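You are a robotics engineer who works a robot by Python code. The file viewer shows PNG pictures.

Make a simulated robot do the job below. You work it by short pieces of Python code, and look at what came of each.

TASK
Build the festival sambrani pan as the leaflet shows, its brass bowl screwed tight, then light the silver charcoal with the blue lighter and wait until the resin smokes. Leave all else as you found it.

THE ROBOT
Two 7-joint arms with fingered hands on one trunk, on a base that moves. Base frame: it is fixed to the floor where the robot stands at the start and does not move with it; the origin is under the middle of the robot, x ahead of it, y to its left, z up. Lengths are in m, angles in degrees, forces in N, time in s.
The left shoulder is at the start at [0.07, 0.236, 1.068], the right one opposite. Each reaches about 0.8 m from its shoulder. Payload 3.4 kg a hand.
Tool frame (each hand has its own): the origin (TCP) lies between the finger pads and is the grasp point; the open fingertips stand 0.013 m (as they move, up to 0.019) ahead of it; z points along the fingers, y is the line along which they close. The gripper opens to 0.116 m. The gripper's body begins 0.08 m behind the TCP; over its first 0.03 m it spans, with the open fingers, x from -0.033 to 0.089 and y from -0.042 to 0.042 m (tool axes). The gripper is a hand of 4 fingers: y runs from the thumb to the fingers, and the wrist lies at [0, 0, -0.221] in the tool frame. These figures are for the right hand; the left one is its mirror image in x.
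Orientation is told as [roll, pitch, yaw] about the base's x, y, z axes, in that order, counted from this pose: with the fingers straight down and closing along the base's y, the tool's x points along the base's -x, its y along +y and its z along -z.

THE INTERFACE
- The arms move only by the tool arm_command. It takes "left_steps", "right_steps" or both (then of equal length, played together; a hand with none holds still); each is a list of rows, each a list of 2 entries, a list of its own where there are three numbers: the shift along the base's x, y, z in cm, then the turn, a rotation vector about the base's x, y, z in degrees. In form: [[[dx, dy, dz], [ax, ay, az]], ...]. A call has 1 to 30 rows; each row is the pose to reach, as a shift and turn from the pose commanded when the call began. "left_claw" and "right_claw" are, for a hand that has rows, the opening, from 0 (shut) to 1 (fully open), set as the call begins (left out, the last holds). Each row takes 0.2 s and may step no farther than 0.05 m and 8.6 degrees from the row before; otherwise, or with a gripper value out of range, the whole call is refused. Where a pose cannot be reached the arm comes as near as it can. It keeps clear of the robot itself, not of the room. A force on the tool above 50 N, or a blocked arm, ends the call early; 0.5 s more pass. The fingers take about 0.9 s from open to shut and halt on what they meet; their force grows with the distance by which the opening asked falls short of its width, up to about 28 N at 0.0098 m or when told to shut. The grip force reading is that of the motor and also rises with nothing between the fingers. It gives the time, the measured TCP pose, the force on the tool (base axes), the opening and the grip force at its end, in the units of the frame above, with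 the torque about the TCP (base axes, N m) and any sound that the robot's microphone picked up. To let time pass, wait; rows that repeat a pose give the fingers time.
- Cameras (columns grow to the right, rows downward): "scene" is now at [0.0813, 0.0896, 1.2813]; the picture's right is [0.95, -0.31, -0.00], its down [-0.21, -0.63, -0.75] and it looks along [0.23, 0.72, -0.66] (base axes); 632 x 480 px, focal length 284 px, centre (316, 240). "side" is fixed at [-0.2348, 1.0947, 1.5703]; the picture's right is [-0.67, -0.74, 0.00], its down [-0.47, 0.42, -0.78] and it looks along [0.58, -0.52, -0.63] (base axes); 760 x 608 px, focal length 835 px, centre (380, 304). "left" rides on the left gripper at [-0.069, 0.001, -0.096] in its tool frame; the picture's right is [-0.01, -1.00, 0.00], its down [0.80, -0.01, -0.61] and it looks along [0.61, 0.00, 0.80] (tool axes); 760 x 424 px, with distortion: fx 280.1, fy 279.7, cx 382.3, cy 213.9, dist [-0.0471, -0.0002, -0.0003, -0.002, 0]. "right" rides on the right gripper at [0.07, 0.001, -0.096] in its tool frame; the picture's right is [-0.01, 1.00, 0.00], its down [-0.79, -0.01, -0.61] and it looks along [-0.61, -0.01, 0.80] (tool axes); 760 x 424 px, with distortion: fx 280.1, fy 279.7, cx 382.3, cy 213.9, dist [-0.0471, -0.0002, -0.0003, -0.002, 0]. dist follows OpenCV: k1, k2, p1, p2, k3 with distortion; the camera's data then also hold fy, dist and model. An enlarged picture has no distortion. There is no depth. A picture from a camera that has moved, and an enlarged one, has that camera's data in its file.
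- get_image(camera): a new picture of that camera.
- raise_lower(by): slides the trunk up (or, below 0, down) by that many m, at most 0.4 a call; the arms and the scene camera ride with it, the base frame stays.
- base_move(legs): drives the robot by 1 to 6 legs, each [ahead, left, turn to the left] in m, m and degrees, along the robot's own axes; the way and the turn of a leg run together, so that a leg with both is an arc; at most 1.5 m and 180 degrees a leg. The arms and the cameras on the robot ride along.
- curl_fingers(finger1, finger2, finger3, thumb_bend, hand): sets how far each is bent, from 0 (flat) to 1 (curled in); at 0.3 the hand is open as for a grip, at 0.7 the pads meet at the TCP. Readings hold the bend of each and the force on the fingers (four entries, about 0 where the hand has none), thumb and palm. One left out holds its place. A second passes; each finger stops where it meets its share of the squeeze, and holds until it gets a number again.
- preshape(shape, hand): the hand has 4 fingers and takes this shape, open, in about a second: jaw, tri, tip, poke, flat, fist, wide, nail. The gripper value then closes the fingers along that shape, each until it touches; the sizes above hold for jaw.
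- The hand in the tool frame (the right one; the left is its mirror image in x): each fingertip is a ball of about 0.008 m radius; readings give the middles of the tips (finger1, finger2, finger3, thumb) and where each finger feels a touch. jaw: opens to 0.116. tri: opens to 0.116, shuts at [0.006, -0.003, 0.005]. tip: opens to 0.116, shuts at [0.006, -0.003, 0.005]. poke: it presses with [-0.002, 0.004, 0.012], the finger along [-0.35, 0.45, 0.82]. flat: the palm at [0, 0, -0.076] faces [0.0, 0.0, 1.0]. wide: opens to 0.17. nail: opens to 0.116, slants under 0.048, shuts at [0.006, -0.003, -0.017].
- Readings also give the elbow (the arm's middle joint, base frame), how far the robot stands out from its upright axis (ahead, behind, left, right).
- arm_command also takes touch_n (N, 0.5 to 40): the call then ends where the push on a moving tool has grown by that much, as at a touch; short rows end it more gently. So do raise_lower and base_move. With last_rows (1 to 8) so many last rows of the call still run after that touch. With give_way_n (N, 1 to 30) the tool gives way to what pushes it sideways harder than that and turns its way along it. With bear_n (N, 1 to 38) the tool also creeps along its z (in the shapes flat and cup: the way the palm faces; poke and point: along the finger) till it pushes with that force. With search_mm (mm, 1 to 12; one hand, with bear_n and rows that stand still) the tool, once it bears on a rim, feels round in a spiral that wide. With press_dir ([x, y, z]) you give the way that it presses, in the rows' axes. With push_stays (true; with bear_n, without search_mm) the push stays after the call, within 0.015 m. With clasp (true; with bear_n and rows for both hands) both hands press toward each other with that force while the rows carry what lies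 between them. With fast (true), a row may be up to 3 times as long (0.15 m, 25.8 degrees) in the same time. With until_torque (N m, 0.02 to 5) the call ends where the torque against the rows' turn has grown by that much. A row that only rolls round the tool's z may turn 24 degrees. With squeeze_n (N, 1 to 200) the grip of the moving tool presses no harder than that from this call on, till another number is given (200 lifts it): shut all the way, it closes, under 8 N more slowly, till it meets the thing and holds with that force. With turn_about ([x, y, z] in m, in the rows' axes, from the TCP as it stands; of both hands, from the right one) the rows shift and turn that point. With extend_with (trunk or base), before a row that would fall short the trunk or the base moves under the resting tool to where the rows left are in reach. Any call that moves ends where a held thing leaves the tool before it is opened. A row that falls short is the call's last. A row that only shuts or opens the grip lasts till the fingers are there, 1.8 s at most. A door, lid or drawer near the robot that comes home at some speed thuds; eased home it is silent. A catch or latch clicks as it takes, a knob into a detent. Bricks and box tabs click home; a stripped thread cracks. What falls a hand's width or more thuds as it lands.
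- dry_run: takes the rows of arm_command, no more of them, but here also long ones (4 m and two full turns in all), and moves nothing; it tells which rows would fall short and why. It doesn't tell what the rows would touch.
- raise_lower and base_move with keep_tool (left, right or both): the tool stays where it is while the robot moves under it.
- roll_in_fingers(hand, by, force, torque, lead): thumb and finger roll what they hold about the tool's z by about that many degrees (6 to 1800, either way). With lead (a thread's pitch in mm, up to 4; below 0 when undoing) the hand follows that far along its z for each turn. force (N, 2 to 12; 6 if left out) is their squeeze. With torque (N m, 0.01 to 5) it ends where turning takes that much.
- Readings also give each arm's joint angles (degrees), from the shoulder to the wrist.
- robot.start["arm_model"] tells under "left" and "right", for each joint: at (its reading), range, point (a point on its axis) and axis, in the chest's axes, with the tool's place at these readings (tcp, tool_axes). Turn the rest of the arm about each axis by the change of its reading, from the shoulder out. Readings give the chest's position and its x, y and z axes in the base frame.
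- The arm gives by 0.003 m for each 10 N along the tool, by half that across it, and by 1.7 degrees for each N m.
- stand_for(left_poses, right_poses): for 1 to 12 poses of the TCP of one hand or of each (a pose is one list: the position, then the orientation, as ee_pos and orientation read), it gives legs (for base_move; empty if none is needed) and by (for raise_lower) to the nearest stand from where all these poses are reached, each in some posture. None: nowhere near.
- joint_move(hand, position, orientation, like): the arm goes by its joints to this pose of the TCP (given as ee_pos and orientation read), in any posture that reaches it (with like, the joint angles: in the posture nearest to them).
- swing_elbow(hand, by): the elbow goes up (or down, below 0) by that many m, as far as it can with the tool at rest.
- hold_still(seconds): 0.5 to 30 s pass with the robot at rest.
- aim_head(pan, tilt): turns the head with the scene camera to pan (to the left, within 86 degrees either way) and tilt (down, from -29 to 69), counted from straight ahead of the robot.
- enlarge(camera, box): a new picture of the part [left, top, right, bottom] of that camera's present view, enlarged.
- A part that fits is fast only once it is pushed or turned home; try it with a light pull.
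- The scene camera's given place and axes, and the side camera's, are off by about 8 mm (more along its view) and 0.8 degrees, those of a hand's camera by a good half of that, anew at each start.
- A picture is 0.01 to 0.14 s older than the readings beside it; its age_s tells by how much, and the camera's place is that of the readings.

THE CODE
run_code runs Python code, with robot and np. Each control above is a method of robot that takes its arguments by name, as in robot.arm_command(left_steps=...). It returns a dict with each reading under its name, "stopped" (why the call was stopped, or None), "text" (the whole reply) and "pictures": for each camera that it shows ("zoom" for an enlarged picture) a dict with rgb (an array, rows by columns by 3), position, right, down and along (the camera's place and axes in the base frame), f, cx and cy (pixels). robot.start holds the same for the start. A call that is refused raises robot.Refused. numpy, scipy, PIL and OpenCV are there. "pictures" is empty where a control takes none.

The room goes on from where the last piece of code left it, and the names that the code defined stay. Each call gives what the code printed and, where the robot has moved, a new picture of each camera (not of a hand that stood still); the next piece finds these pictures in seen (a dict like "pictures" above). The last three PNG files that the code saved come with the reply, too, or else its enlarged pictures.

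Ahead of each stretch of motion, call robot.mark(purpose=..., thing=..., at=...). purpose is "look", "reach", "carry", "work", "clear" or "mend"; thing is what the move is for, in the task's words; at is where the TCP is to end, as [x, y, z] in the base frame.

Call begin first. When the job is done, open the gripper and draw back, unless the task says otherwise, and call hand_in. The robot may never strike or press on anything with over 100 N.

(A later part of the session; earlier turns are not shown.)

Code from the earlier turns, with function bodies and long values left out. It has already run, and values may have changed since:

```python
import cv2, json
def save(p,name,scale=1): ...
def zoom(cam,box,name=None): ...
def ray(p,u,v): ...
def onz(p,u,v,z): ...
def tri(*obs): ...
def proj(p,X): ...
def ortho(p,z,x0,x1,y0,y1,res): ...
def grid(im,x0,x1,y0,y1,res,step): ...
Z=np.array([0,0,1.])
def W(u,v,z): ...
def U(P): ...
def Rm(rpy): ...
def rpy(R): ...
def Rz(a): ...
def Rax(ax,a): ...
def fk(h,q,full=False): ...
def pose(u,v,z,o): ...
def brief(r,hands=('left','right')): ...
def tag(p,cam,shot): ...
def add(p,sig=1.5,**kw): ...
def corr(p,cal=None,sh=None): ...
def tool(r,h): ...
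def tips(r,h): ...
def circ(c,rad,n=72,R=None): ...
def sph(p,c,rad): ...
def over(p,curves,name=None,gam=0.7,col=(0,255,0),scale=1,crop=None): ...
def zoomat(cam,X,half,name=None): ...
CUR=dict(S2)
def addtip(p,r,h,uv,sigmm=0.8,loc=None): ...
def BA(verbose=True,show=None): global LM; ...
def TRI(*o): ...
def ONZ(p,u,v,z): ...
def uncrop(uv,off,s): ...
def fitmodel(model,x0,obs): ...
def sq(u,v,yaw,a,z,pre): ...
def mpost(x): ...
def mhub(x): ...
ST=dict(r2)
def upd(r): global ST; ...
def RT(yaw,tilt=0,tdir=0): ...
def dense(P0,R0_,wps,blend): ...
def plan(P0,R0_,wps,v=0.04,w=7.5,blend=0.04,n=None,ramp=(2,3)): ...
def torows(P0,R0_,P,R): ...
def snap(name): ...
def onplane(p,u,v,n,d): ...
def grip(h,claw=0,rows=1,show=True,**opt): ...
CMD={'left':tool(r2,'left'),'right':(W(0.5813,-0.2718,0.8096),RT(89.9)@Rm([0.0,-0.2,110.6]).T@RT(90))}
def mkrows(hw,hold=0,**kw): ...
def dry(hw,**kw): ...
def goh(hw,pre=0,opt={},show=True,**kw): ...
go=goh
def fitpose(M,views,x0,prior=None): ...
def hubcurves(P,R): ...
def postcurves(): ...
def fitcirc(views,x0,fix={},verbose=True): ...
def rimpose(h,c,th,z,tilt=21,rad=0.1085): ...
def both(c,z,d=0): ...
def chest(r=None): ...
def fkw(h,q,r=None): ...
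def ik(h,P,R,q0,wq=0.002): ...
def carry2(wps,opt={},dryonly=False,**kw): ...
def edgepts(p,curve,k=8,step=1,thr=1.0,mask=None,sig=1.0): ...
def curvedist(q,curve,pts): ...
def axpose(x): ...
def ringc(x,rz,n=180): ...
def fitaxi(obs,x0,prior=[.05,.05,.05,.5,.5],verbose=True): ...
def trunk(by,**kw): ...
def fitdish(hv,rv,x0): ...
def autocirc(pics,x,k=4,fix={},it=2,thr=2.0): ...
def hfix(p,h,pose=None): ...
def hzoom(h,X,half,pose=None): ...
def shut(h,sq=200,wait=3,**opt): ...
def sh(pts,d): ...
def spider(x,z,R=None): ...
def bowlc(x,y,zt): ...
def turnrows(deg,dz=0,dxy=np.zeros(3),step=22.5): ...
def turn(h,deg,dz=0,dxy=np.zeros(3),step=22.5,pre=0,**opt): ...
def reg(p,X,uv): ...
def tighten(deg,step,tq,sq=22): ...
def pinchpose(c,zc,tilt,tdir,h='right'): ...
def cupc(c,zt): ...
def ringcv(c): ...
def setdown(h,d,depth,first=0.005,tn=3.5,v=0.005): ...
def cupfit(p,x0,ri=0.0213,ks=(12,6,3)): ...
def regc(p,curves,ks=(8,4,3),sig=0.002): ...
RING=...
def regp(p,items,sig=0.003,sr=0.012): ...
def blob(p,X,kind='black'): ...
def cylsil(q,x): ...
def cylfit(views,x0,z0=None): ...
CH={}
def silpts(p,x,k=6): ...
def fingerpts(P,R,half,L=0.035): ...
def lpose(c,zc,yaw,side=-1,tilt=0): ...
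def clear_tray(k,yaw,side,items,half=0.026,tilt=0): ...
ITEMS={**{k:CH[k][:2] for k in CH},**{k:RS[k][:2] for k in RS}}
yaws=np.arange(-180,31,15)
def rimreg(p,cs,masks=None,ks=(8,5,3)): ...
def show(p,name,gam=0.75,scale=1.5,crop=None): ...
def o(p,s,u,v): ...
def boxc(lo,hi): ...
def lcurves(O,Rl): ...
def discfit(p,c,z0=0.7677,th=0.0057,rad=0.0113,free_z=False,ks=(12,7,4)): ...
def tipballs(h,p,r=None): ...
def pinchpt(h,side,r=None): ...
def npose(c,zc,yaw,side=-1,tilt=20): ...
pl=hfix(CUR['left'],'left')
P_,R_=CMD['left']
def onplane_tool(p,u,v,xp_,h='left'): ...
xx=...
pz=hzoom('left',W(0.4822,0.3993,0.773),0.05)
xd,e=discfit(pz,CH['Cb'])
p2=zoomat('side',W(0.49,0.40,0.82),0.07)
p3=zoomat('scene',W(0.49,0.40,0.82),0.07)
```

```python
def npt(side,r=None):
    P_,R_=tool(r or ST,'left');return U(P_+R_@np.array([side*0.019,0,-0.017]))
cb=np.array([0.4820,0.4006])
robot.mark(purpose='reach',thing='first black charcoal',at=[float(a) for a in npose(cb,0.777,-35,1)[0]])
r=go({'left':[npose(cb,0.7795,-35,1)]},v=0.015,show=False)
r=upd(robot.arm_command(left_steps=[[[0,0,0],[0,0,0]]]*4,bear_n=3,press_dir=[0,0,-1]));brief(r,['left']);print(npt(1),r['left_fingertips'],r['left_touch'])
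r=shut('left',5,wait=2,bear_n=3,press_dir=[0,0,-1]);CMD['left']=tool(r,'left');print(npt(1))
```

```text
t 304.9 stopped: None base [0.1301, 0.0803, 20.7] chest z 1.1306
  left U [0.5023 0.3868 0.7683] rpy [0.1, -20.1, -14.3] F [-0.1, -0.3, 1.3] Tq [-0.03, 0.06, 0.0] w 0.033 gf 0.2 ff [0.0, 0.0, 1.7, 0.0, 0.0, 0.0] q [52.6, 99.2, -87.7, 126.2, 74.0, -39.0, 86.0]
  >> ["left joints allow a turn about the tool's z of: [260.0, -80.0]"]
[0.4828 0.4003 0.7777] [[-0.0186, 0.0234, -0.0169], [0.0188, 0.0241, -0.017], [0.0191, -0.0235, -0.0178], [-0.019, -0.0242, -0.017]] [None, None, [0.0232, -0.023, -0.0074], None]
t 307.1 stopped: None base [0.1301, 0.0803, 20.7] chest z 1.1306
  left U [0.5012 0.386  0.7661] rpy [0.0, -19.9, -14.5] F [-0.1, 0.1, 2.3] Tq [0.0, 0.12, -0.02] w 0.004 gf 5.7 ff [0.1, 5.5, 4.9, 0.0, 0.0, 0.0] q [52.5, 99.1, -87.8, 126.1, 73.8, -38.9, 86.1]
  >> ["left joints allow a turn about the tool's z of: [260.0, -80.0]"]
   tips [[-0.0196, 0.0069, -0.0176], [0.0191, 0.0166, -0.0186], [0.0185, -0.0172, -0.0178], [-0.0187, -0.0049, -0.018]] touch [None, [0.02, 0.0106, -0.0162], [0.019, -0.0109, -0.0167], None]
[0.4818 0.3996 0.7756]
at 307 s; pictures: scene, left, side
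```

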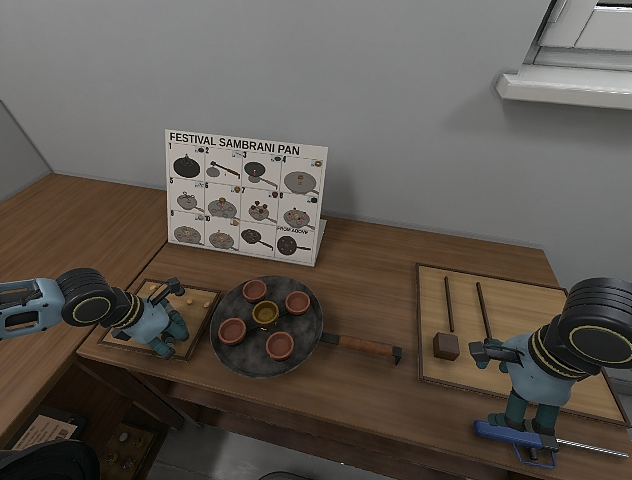

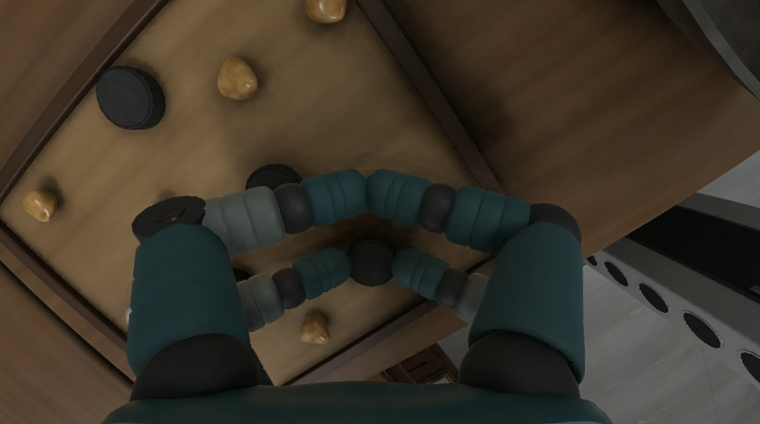

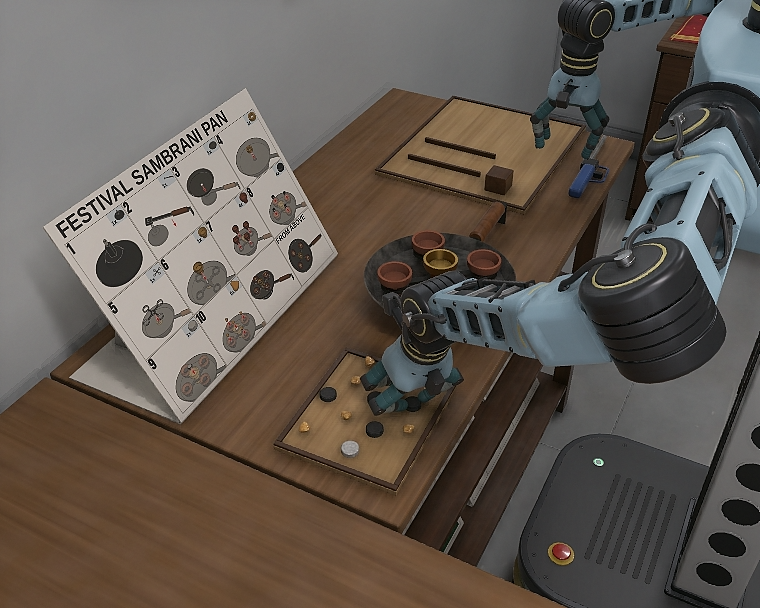

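```python
P_,R_=CMD['left']
robot.mark(purpose='carry',thing='first black charcoal to a clay cup',at=[float(a) for a in npose(RING['fr'],0.855,-35,1)[0]])
r=go({'left':[(P_+0.03*Z,None)]},v=0.008,ramp=(1.5,1))
```

```text
t 308.5 stopped: None base [0.1301, 0.0803, 20.7] chest z 1.1305
  left U [0.5024 0.3853 0.7959] rpy [0.0, -19.9, -14.5] F [-0.8, -1.4, 0.0] Tq [-0.01, 0.0, 0.02] w 0.0026 gf 4.9 ff [0.0, 1.5, 1.4, 0.0, 0.1, 0.0] q [54.2, 102.5, -84.6, 129.3, 78.1, -42.5, 84.3]
  >> ["left joints allow a turn about the tool's z of: [250.0, -90.0]"]
   off mm [ 1.2 -0.8 -0.2] deg [-0. -0. -0.] tips [[-0.0196, 0.0069, -0.0176], [0.0195, 0.0144, -0.0191], [0.0201, -0.014, -0.0199], [-0.0187, -0.0049, -0.018]] touch [None, [0.0206, 0.0109, -0.0115], [0.0215, -0.0116, -0.0116], None]
at 309 s; pictures: scene, left, side
```

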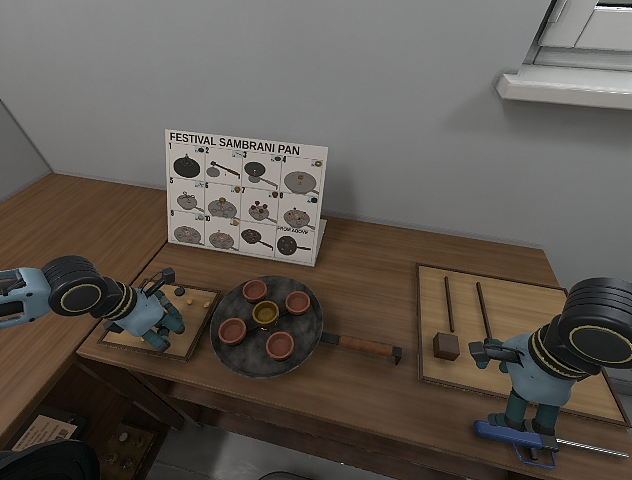

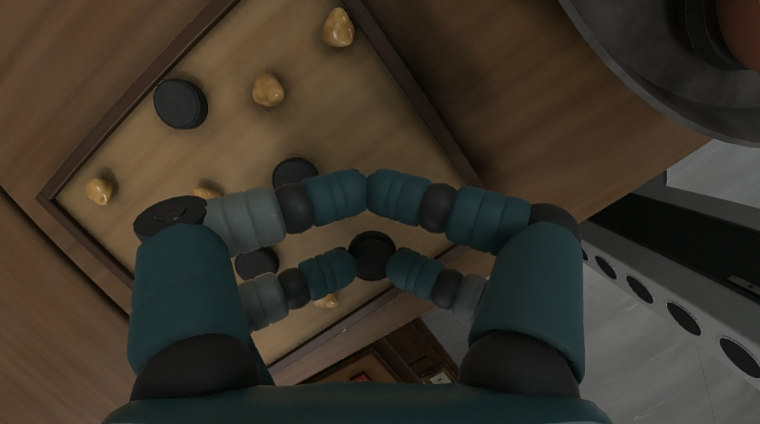

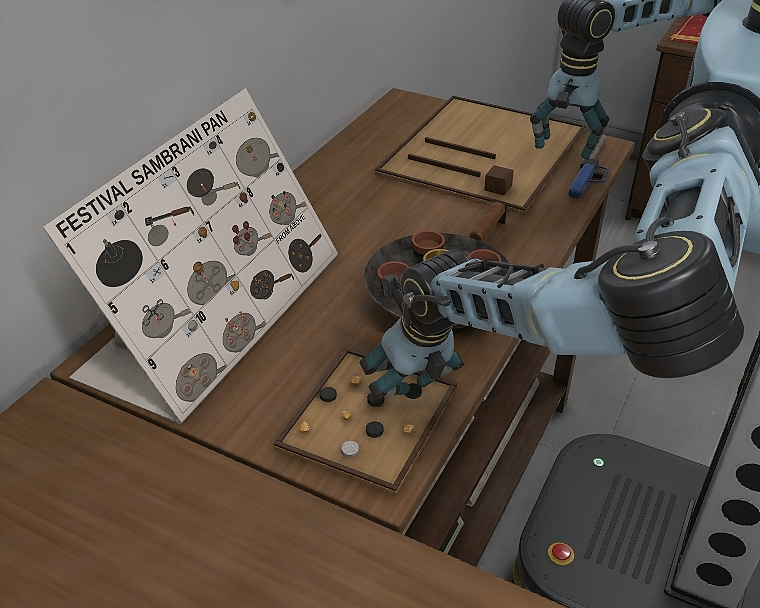

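```python
snap('S59')
P_,R_=CMD['left'];c_=P_+R_@np.array([0.02,0,-0.011])
pz=hzoom('left',c_,0.022);show(pz,'z1.png',gam=0.6,scale=1.3)
p2=zoomat('side',c_,0.04);show(p2,'z2.png',gam=0.6,scale=1.1)
p3=zoomat('scene',c_,0.05);show(p3,'z3.png',gam=0.6,scale=1.3)
r=upd(robot.hold_still(seconds=0.5));brief(r,['left']);print(r['left_fingertips'],r['left_touch'])
```

```text
t 309.0 stopped: None base [0.1301, 0.0803, 20.7] chest z 1.1305
  left U [0.5024 0.3853 0.7959] rpy [0.0, -19.9, -14.4] F [1.0, -0.8, 0.2] Tq [-0.03, 0.01, 0.0] w 0.0026 gf 5.3 ff [0.1, 1.5, 1.5, 0.0, 0.0, 0.0] q [54.2, 102.5, -84.6, 129.3, 78.2, -42.5, 84.2]
[[-0.0196, 0.0069, -0.0176], [0.0195, 0.0144, -0.0191], [0.0201, -0.014, -0.0199], [-0.0187, -0.0049, -0.018]] [None, [0.021, 0.0117, -0.0109], [0.0208, -0.0113, -0.0114], None]
at 309 s; pictures: scene, side, z1.png, z2.png, z3.png
```

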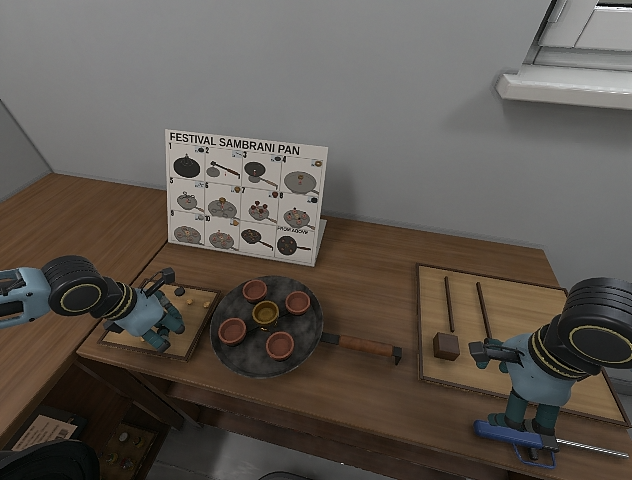

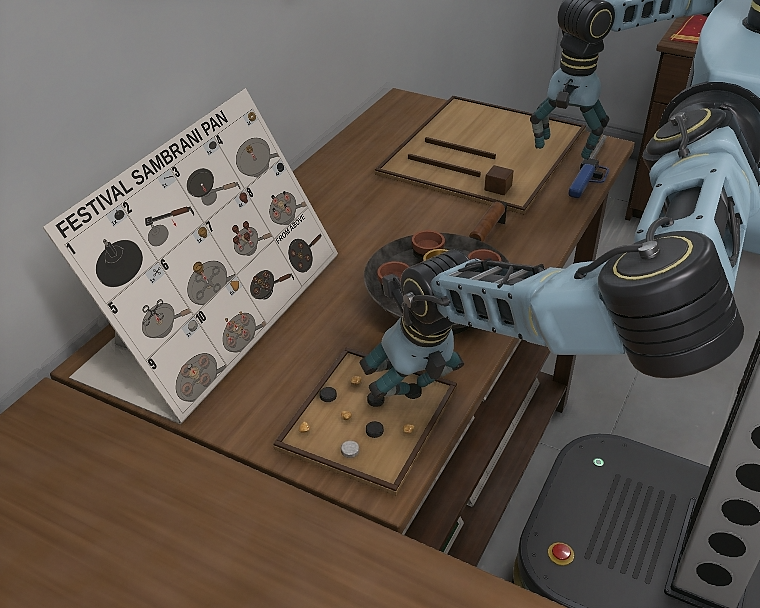

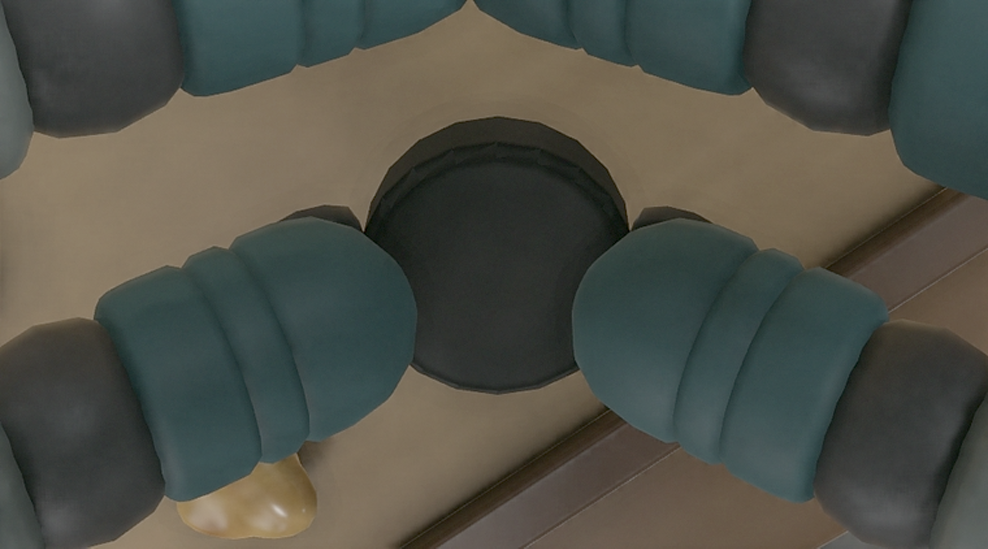

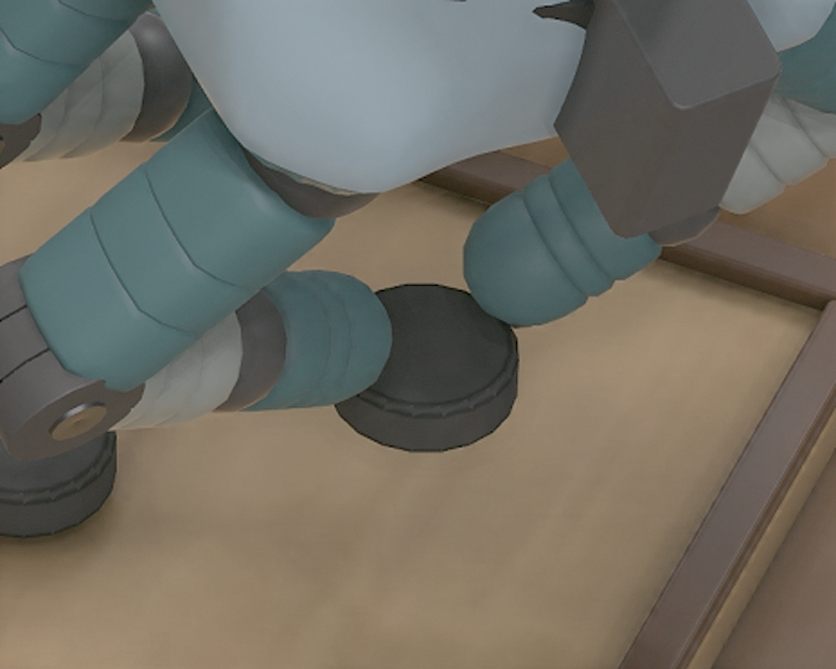

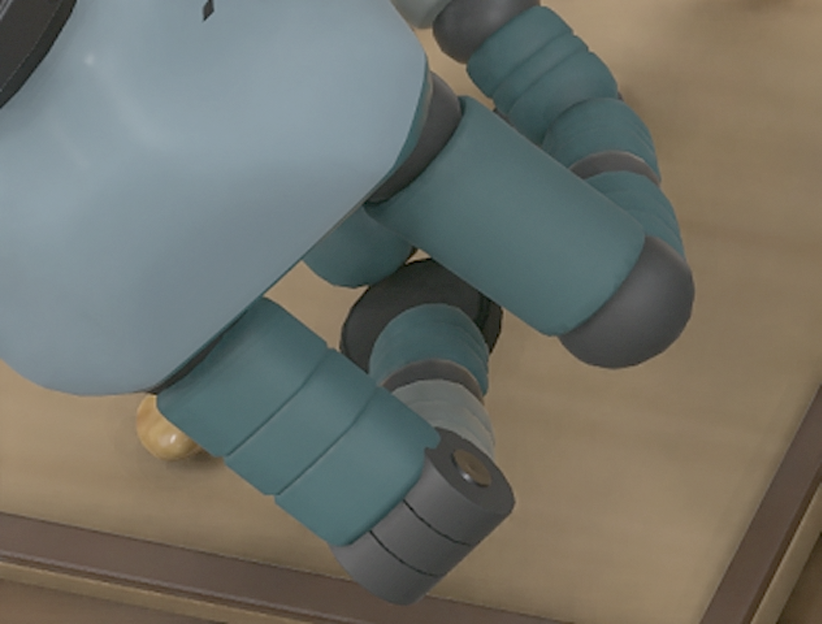

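```python
import time
time.sleep(2)
pz2=hzoom('left',c_,0.022)
a=cv2.cvtColor(pz['rgb'],cv2.COLOR_RGB2GRAY).astype(np.float32);b=cv2.cvtColor(pz2['rgb'],cv2.COLOR_RGB2GRAY).astype(np.float32)
for im in (a,b):
    col=im[:,378:388].mean(1);g=np.gradient(col);print(g[60:130].argmin()+60,g[270:340].argmax()+270,np.round(col[86:96]),np.round(col[297:307]))
cc=U(c_)
xd,e=discfit(pz2,cc,z0=cc[2]-0.007,free_z=True,ks=(20,10,5));print(xd,e,npt(1))
x2,e=discfit(p2,cc,z0=xd[2],ks=(14,8,4));print(x2,e)
over(p2,[circ(W(*x2[:2],z),0.0113) for z in x2[2:4]],'z2.png')
over(pz2,[circ(W(*xd[:2],z),0.0113) for z in xd[2:4]],'z1.png')
```

```text
89 303 [58. 57. 62. 42. 12. 15. 15. 15. 14. 15.] [13. 12. 10. 16. 22. 20. 41. 58. 55. 56.]
89 303 [61. 61. 66. 44. 12. 16. 16. 16. 16. 16.] [15. 13. 12. 17. 24. 22. 44. 62. 59. 61.]
[0.4816 0.3996 0.7914 0.7971 0.0113] 0.5693107319353956 [0.483  0.3988 0.8054]
[0.4822 0.3987 0.7914 0.7971 0.0113] 0.48943236693286174
at 309 s; pictures: z2.png, z1.png
```

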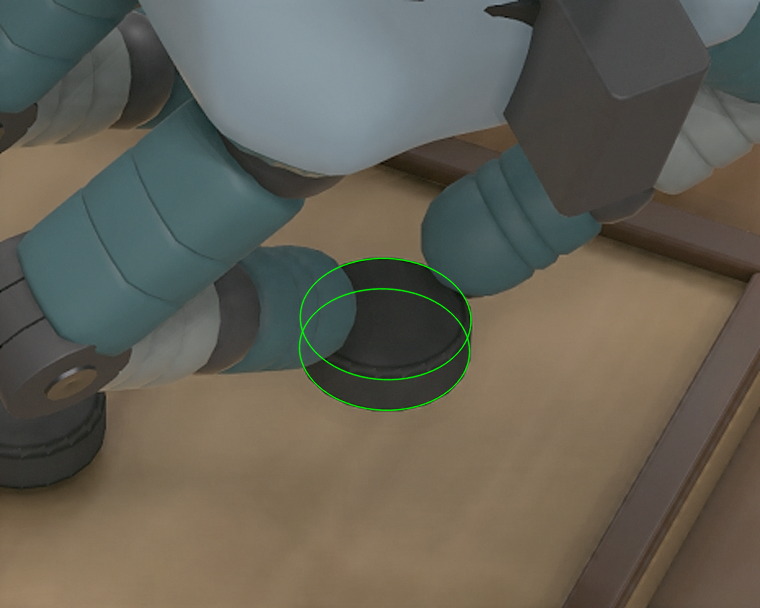

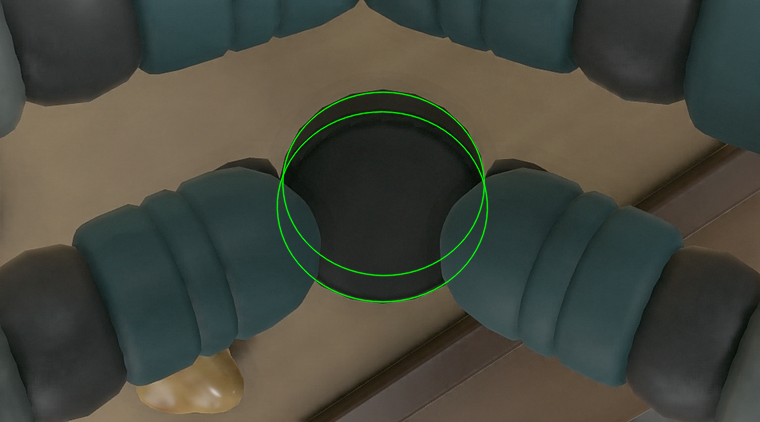

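```python
CUP={'fl':np.array([0.5913,0.2369]),'nl':np.array([0.4957,0.2447]),'fr':np.array([0.5833,0.1407]),'nr':np.array([0.4875,0.1495])}
c=CUP['fr']
hw={'left':[npose([0.485,0.385],0.875,-35,1),npose([0.53,0.28],0.89,-38,1),npose(c,0.885,-42,1),npose(c,0.858,-42,1)]}
r=go(hw,v=0.025,blend=0.03,ramp=(3,4))
```

```text
t 313.8 stopped: None base [0.1301, 0.0803, 20.7] chest z 1.1324
  left U [0.6022 0.1247 0.8489] rpy [0.3, -20.1, -21.4] F [1.5, -0.9, 0.6] Tq [-0.04, 0.02, -0.03] w 0.0008 gf 5.1 ff [0.0, 1.6, 1.8, 0.0, 0.0, 0.1] q [63.9, 47.1, -75.8, 118.7, 62.5, -75.9, 117.8]
  >> ["left joints allow a turn about the tool's z of: [300.0, -100.0]"]
   off mm [ 1.3 -0.2  0.4] deg [ 0.1 -0.3  0.3] tips [[-0.0196, 0.0069, -0.0176], [0.0191, 0.0124, -0.0199], [0.0201, -0.014, -0.0199], [-0.0194, -0.0048, -0.0165]] touch [None, [0.0201, 0.0111, -0.01], [0.0214, -0.0114, -0.0103], None]
at 314 s; pictures: scene, left, side
```

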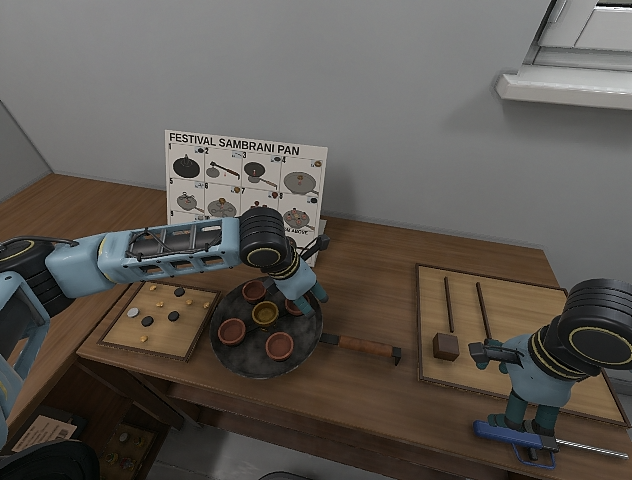

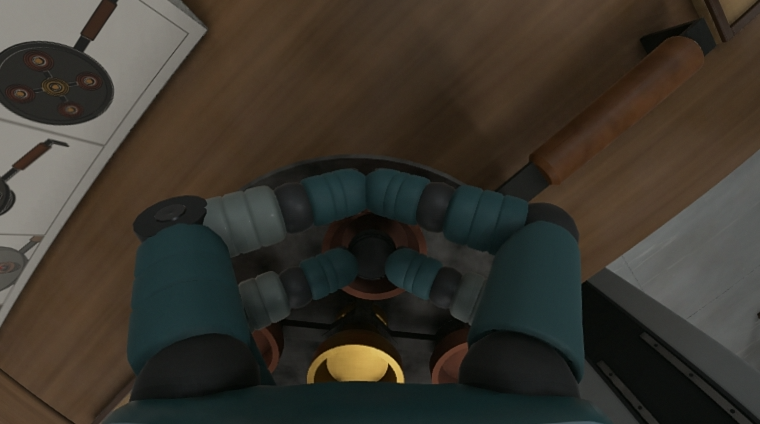

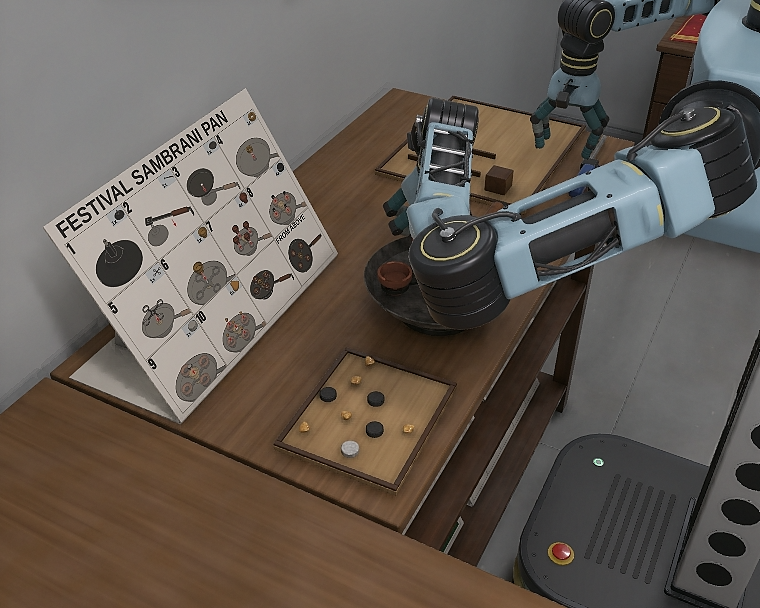

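```python
snap('S60')
pz=hzoom('left',W(*c,0.8425),0.035)
cv_=[circ(W(*c,0.8425),0.0213),circ(W(*c,0.8425),0.0249),circ(W(*c,0.8295),0.016),circ(W(*c,0.844),0.0113),circ(W(*c,0.8497),0.0113)]
over(pz,cv_,'z1.png',gam=0.55,scale=1.5)
ps=zoomat('scene',W(0.54,0.193,0.84),0.09)
fl_=[]
for k in ('fl','nl','nr'):
    xa,xf=cupfit(ps,[*CUP[k],0.8425],ks=(6,4,3));CUP[k]=xa[:2]
    for kk in (8,4,3):
        if kk==8: xx=np.array([*xa[:2],0.8295,0.016])
        e=edgepts(ps,circ(W(*xx[:3]),xx[3],60),k=kk,thr=0.8,mask=lambda a,m=proj(corr(ps),W(*xx[:3]))[0]:a[1]<m[1]+3)
        xx=fitcirc([(ps,e)],xx,fix=dict(u=xa[0],v=xa[1]),verbose=kk==3)
    fl_+= [circ(W(*xx[:3]),xx[3]),circ(W(*xa[:3]),0.0213)]
over(ps,fl_,'z2.png',scale=1.5);print(CUP)
```

```text
circle [0.591  0.2368 0.8429 0.0213] sd [1.34 0.88 2.18] rms 0.42
circle [0.5912 0.237  0.8302 0.0171] sd [0.45 0.23] rms 0.49
circle [0.4946 0.2436 0.8451 0.0213] sd [0.73 0.69 1.69] rms 0.16
circle [0.4957 0.2447 0.83   0.0171] sd [0.42 0.17] rms 0.42
circle [0.4872 0.148  0.8455 0.0213] sd [0.67 0.35 1.6 ] rms 0.15
circle [0.4884 0.1486 0.83   0.0171] sd [0.64 0.23] rms 0.37
{'fl': array([0.5912, 0.237 ]), 'nl': array([0.4957, 0.2447]), 'fr': array([0.5833, 0.1407]), 'nr': array([0.4884, 0.1486])}
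at 314 s; pictures: z1.png, z2.png
```

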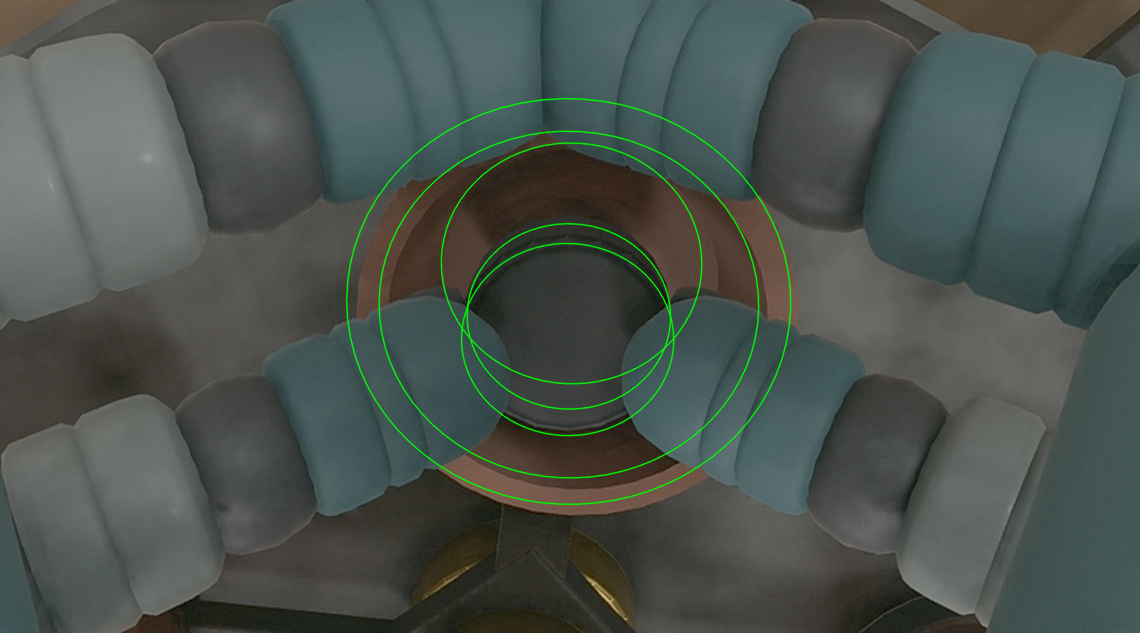

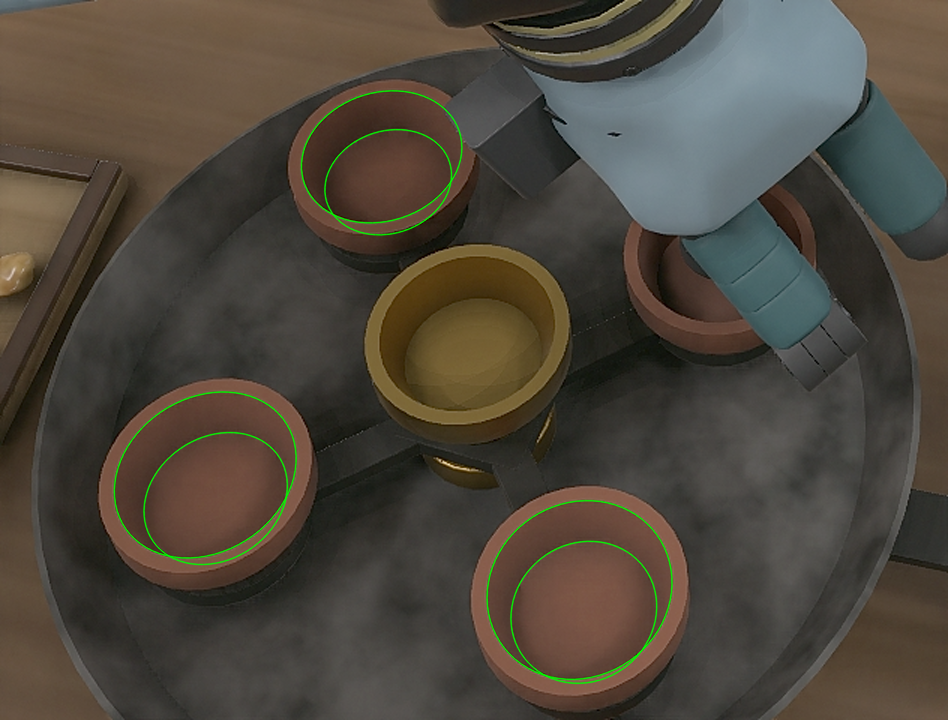

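```python
def fingerpts(P_,R_,half,L=0.045):
    return np.array([[*U(P_+R_@np.array([sx*0.019,sy*(half+s*0.8),-0.017-s*0.6])),0.008+0.002*s/L] for sx in (-1,1) for sy in (-1,1) for s in np.linspace(0,L,9)])
lpose_j=lpose;lpose=lambda c,zc,yaw,side=-1,tilt=20:npose(c,zc,yaw,side,tilt)
del ITEMS['Cb']
print('        ',yaws)
for k in ('Ca','Cc','Cd','Cs'):
    for side in (-1,1): print(k,side,np.round([1e3*clear_tray(k,y,side,ITEMS,0.024,20) for y in yaws]).astype(int))
```

```text
[-180 -165 -150 -135 -120 -105  -90  -75  -60  -45  -30  -15    0   15
   30]
Ca -1 [ 1  1  1  1  5 -3 -6 -5 -6  0  1 -2  0  1  1]
Ca 1 [ 0  1  1  1  0 -5 -5 -3 -6 -4  0 -2  1  1  1]
Cc -1 [ 1  1  1  1 -4 -5 -1  1  4  7 -1 -3  2  6  3]
Cc 1 [ 2  6  3 -2 -6 -4  4  2  1  1 -3  0  1  1  1]
Cd -1 [ 1  4 -1 -2 -3 -2 -2 -2 -2 -3 -5 -1  1  1 -1]
Cd 1 [ 1  1 -1 -2 -3 -3 -2 -2 -2 -2 -5 -4  1  4 -1]
Cs -1 [-2 -2  0  1  6 10  8  9  8  4  0 -2 -2 -2  0]
Cs 1 [-2 -2  0  2  5  5  2  4  6  2  0 -2 -2 -2  0]
at 314 s; pictures: none, as the robot has not moved
```

```python
c2=c+np.array([-0.0015,0]);r=go({'left':[npose(c2,0.852,-42,1)]},v=0.004,ramp=(1,1.5))
nxt=npose(CH['Cc'],0.80,-48,-1)
robot.mark(purpose='reach',thing='second black charcoal',at=[float(a) for a in npose(CH['Cc'],0.777,-48,-1)[0]])
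hw={'left':[npose(c2,0.885,-42,1),(W(0.565,0.27,0.885),RT(-45)),npose([0.533,0.40],0.85,-48,-1),nxt]}
r=go(hw,pre=2,opt=dict(left_claw=0.18),blend=0.02)
```

```text
t 314.9 stopped: None base [0.1301, 0.0803, 20.7] chest z 1.1324
  left U [0.6014 0.1251 0.8418] rpy [0.3, -20.1, -21.4] F [0.4, 0.6, -0.5] Tq [0.01, -0.01, -0.03] w 0.0008 gf 5.2 ff [0.0, 1.7, 1.7, 0.1, 0.1, 0.0] q [63.1, 47.2, -76.2, 118.7, 61.6, -75.2, 117.9]
  >> ["left joints allow a turn about the tool's z of: [300.0, -100.0]"]
   off mm [ 2.   0.2 -0.7] deg [ 0.1 -0.3  0.3] tips [[-0.0196, 0.0069, -0.0176], [0.0191, 0.0124, -0.0199], [0.0201, -0.014, -0.0199], [-0.0194, -0.0048, -0.0165]] touch [None, [0.0204, 0.0119, -0.0108], [0.0204, -0.0117, -0.01], None]
t 319.0 stopped: None base [0.1301, 0.0803, 20.7] chest z 1.1314
  left U [0.5145 0.4311 0.7908] rpy [0.0, 19.8, -27.6] F [-0.5, -0.3, -0.1] Tq [-0.01, 0.02, 0.0] w 0.0206 gf 0.0 ff [0.0, 0.0, 0.1, 0.1, 0.1, 0.0] q [61.8, 74.5, -81.8, 108.8, 72.3, -93.7, 77.8]
  >> ["left joints allow a turn about the tool's z of: [250.0, -90.0]"]
   off mm [ 1.1 -0.   0.3] deg [-0.1 -0.1 -0. ] tips [[-0.0195, 0.0181, -0.0186], [0.0188, 0.0179, -0.0183], [0.0192, -0.0187, -0.018], [-0.0194, -0.0186, -0.0173]] touch None
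at 319 s; pictures: scene, left, side
```

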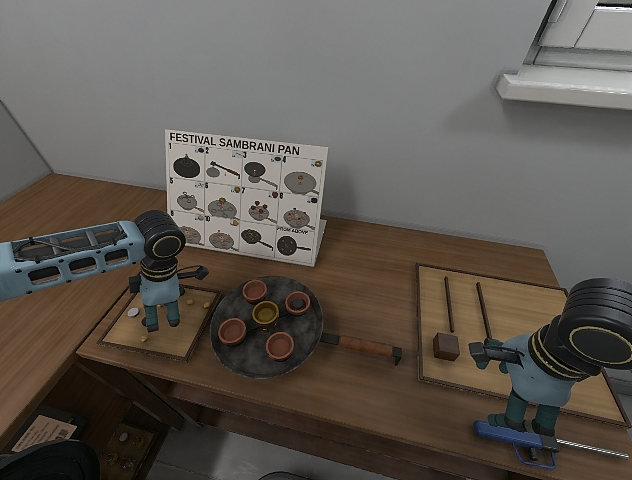

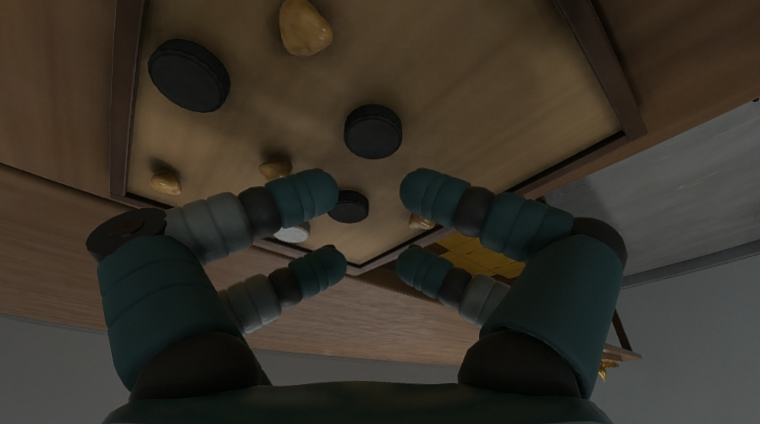

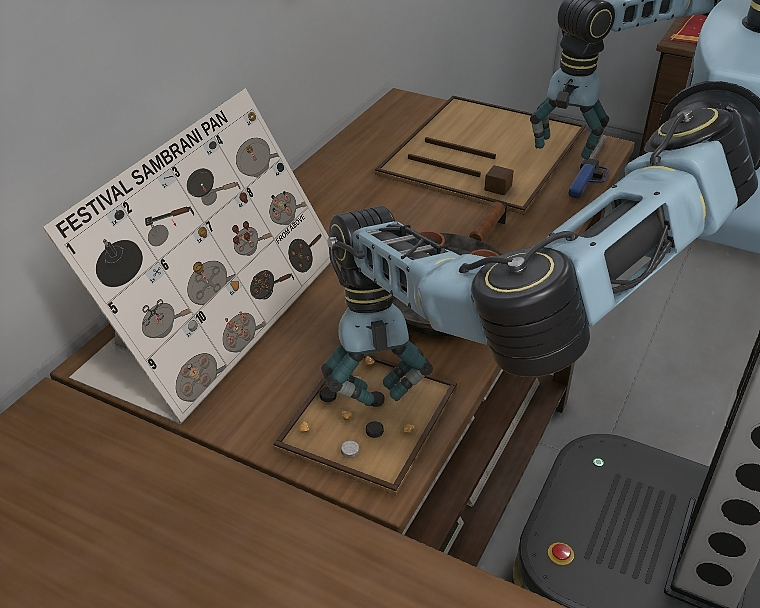

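```python
snap('S61')
ps=zoomat('scene',W(*CUP['fr'],0.836),0.05)
over(ps,[circ(W(*CUP['fr'],z),0.0113) for z in (0.8312,0.837)],'z1.png',gam=0.6,scale=1.3)
pz=hzoom('left',W(*CH['Cc'][:2],0.773),0.035)
xd,e=discfit(pz,CH['Cc']);xf,ef=discfit(pz,CH['Cc'],free_z=True);print(xd,e,xf,ef,CH['Cc'])
over(pz,[circ(W(*xf[:2],z),0.0113) for z in xf[2:4]]+tipballs('left',pz),'z2.png',gam=0.6)
```

```text
[0.528  0.4136 0.7677 0.7734 0.0113] 0.4449709130323356 [0.528  0.4137 0.7676 0.7733 0.0113] 0.46376659917596896 [0.5292 0.4135 0.7677 0.7734 0.0113]
at 319 s; pictures: z1.png, z2.png
```

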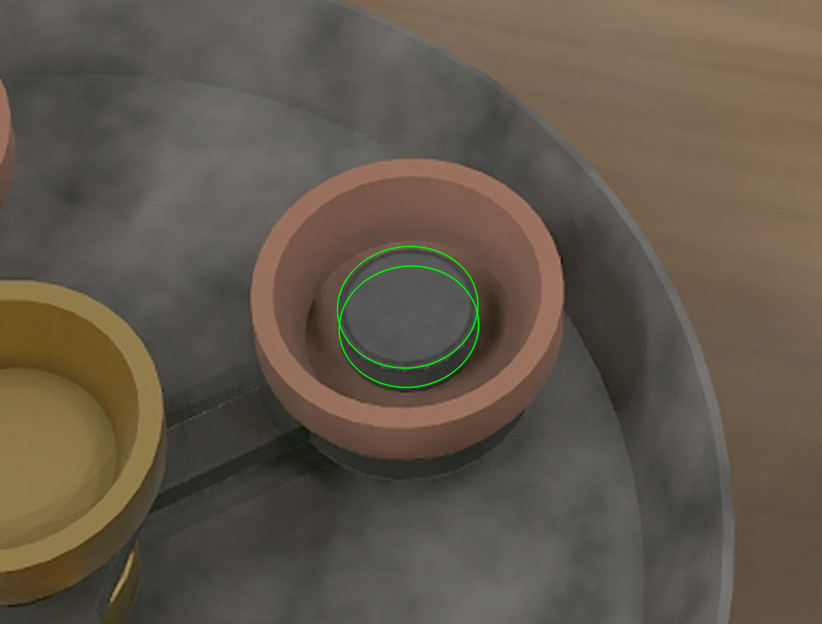

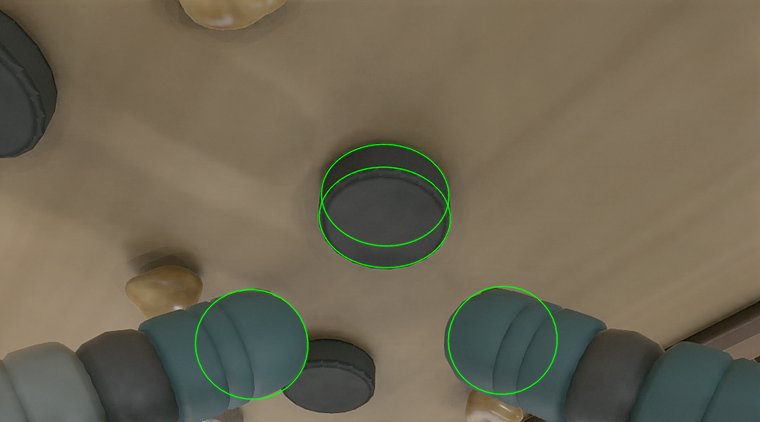

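```python
def pickdisc(c,yaw,side,claw=0.285,sq=5,z=0.778,tilt=20):
    r=go({'left':[npose(c,z,yaw,side,tilt)]},v=0.01,ramp=(1.5,2),opt=dict(left_claw=claw),show=False)
    r=upd(robot.arm_command(left_steps=[[[0,0,0],[0,0,0]]]*3,bear_n=3,press_dir=[0,0,-1]));print('press',npt(side),r['left_ft_force'],r['left_finger forces'],r['left_touch'])
    r=shut('left',sq,wait=2,bear_n=3,press_dir=[0,0,-1]);print(npt(side))
    P_,R_=npose(c,npt(side)[2],yaw,side,tilt);CMD['left']=(P_,R_);return r
def held(side,r=None):
    r=r or ST;i=(0,3) if side==-1 else (1,2)
    return [r['left_finger forces'][j if j<3 else 4] for j in i],[r['left_fingertips'][j] for j in i],(r['left_touch'] or [None]*4)
r=pickdisc(xd[:2],-48,-1)
f_,t_,_=held(-1)
if min(abs(t_[0][1]),abs(t_[1][1]))>0.013:
    robot.mark(purpose='carry',thing='second black charcoal to a clay cup',at=[float(a) for a in npose(CUP['nl'],0.852,-51,-1)[0]])
    r=go({'left':[(CMD['left'][0]+0.03*Z,None)]},v=0.008,ramp=(1.5,1))
```

```text
press [0.5288 0.4142 0.778 ] [-0.6, 0.6, 2.6] [0.6, 0.0, 0.0, 0.0, 2.4, 0.0] [[-0.0228, 0.0225, -0.0083], None, None, [-0.0226, -0.023, -0.0083]]
t 322.0 stopped: None base [0.1301, 0.0802, 20.7] chest z 1.1314
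  left U [0.5131 0.4314 0.7679] rpy [0.2, 19.8, -27.6] F [-0.6, 0.2, 2.9] Tq [-0.01, -0.06, -0.01] w 0.0163 gf 0.0 ff [2.5, 0.0, 0.1, 0.1, 2.8, 0.0] q [59.4, 72.9, -82.8, 106.9, 70.2, -90.9, 78.4]
  >> ["left joints allow a turn about the tool's z of: [250.0, -90.0]"]
   tips [[-0.0186, 0.0178, -0.0183], [0.0191, 0.0116, -0.0174], [0.018, -0.0116, -0.0175], [-0.0191, -0.0175, -0.0178]] touch [[-0.0212, 0.0135, -0.012], None, None, [-0.0214, -0.013, -0.0105]]
[0.5288 0.4138 0.7775]
t 323.6 stopped: None base [0.1301, 0.0802, 20.7] chest z 1.1314
  left U [0.5118 0.4332 0.7961] rpy [0.2, 20.0, -27.6] F [0.8, 1.0, 0.7] Tq [0.02, -0.01, -0.03] w 0.0 gf 0.1 ff [0.0, 0.0, 0.0, 0.0, 0.0, 0.0] q [61.5, 74.9, -80.6, 109.6, 72.3, -94.9, 78.0]
  >> ["left joints allow a turn about the tool's z of: [250.0, -90.0]"]
   off mm [-0.4  2.  -1.9] deg [ 0.1 -0.1 -0.1] tips [[-0.0196, 0.0095, -0.0184], [0.0191, 0.0067, -0.0159], [0.0185, -0.0066, -0.0163], [-0.0185, -0.0082, -0.018]] touch None
at 324 s; pictures: scene, left, side
```

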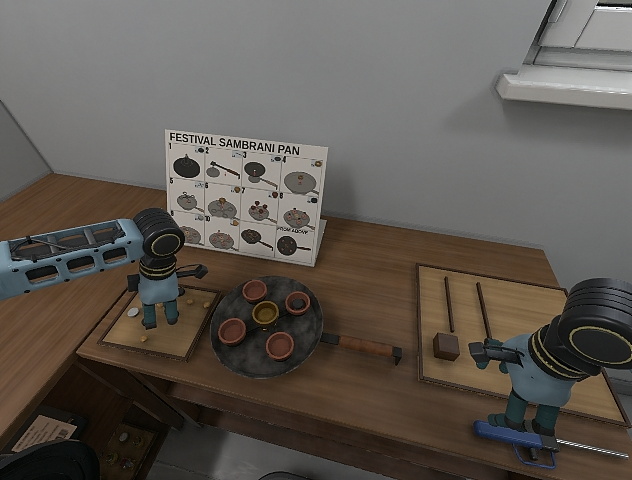

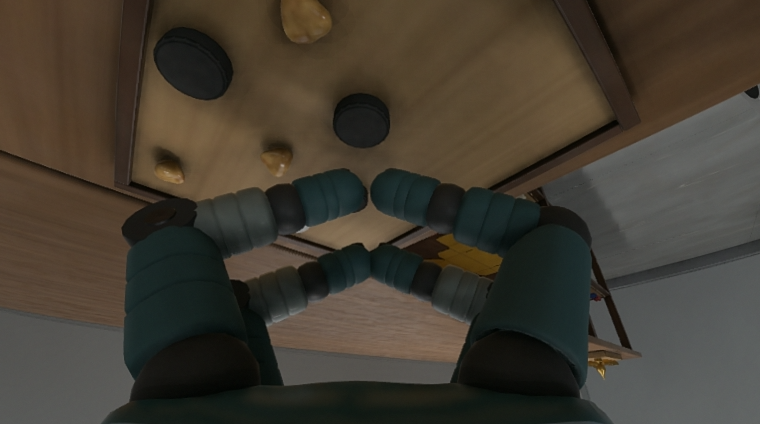

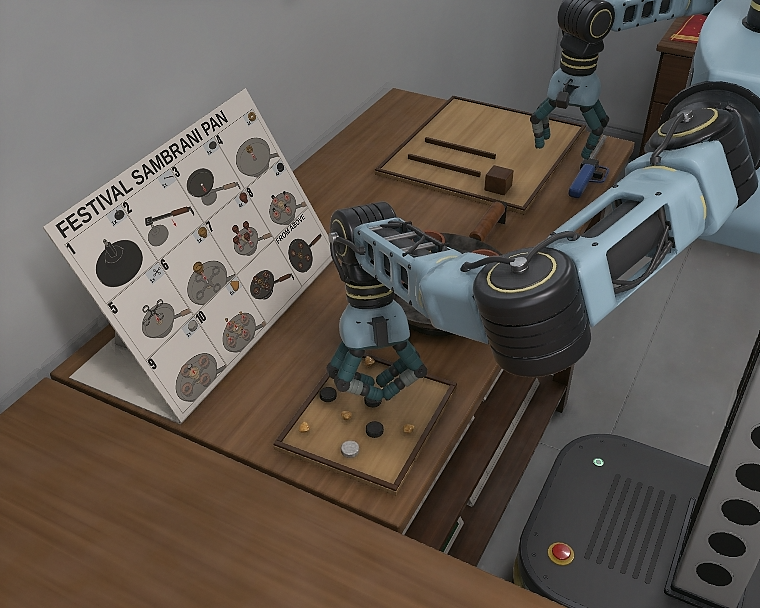

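```python
snap('S62')
pz=hzoom('left',W(*CH['Cc'][:2],0.773),0.035)
x0=ONZ(hfix(CUR['left'],'left'),361,120,0.771);print(x0)
xd,e=discfit(pz,x0);xf,ef=discfit(pz,x0,free_z=True);print(xd,e,xf,ef,CH['Cc'])
ITEMS['Cc']=xd[:2];print(np.round([1e3*clear_tray('Cc',y,-1,ITEMS,0.024,20) for y in (-60,-54,-48,-42,-36)],1))
def pickdisc(c,yaw,side,claw=0.285,sq=5,z=0.778,tilt=20,bear=3,pre=0):
    r=go({'left':[npose(c,z,yaw,side,tilt)]},pre=pre,v=0.01,ramp=(1.5,2),opt=dict(left_claw=claw),show=False)
    r=upd(robot.arm_command(left_steps=[[[0,0,0],[0,0,0]]]*3,bear_n=bear,press_dir=[0,0,-1]));print('press',npt(side),r['left_ft_force'],r['left_finger forces'],r['left_touch'])
    r=shut('left',sq,wait=5,bear_n=bear,press_dir=[0,0,-1]);print(npt(side))
    P_,R_=npose(c,npt(side)[2],yaw,side,tilt);CMD['left']=(P_,R_);return r
robot.mark(purpose='mend',thing='second black charcoal',at=[float(a) for a in npose(xd,0.777,-48,-1)[0]])
r=pickdisc(xd[:2],-48,-1)
```

```text
[0.5311 0.4163 0.771 ]
[0.53   0.4173 0.7677 0.7734 0.0113] 0.5100157303207311 [0.5306 0.4165 0.769  0.7747 0.0113] 0.4178793134300349 [0.5292 0.4135 0.7677 0.7734 0.0113]
[ 3.2  5.9  5.3  2.1 -0.8]
press [0.5316 0.4175 0.7772] [0.5, 0.5, 2.9] [0.6, 0.0, 0.1, 0.1, 2.1, 0.1] [[-0.0231, 0.0227, -0.0075], None, None, [-0.0225, -0.023, -0.0084]]
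t 327.7 stopped: None base [0.1301, 0.0802, 20.7] chest z 1.1314
  left U [0.5153 0.4367 0.7679] rpy [0.2, 19.9, -27.7] F [0.5, 0.1, 1.3] Tq [-0.03, -0.01, -0.01] w 0.0126 gf 5.1 ff [2.1, 0.1, 0.0, 0.0, 1.8, 0.1] q [58.8, 72.9, -81.8, 106.0, 70.1, -91.0, 77.4]
  >> ["left joints allow a turn about the tool's z of: [250.0, -90.0]"]
   tips [[-0.0189, 0.0169, -0.0175], [0.019, 0.0068, -0.0175], [0.0194, -0.0074, -0.0169], [-0.0188, -0.0164, -0.0189]] touch [[-0.0209, 0.0115, -0.0128], None, None, [-0.0192, -0.012, -0.0152]]
[0.5311 0.419  0.7774]
at 328 s; pictures: scene, left, side, 406_zoom.png
```

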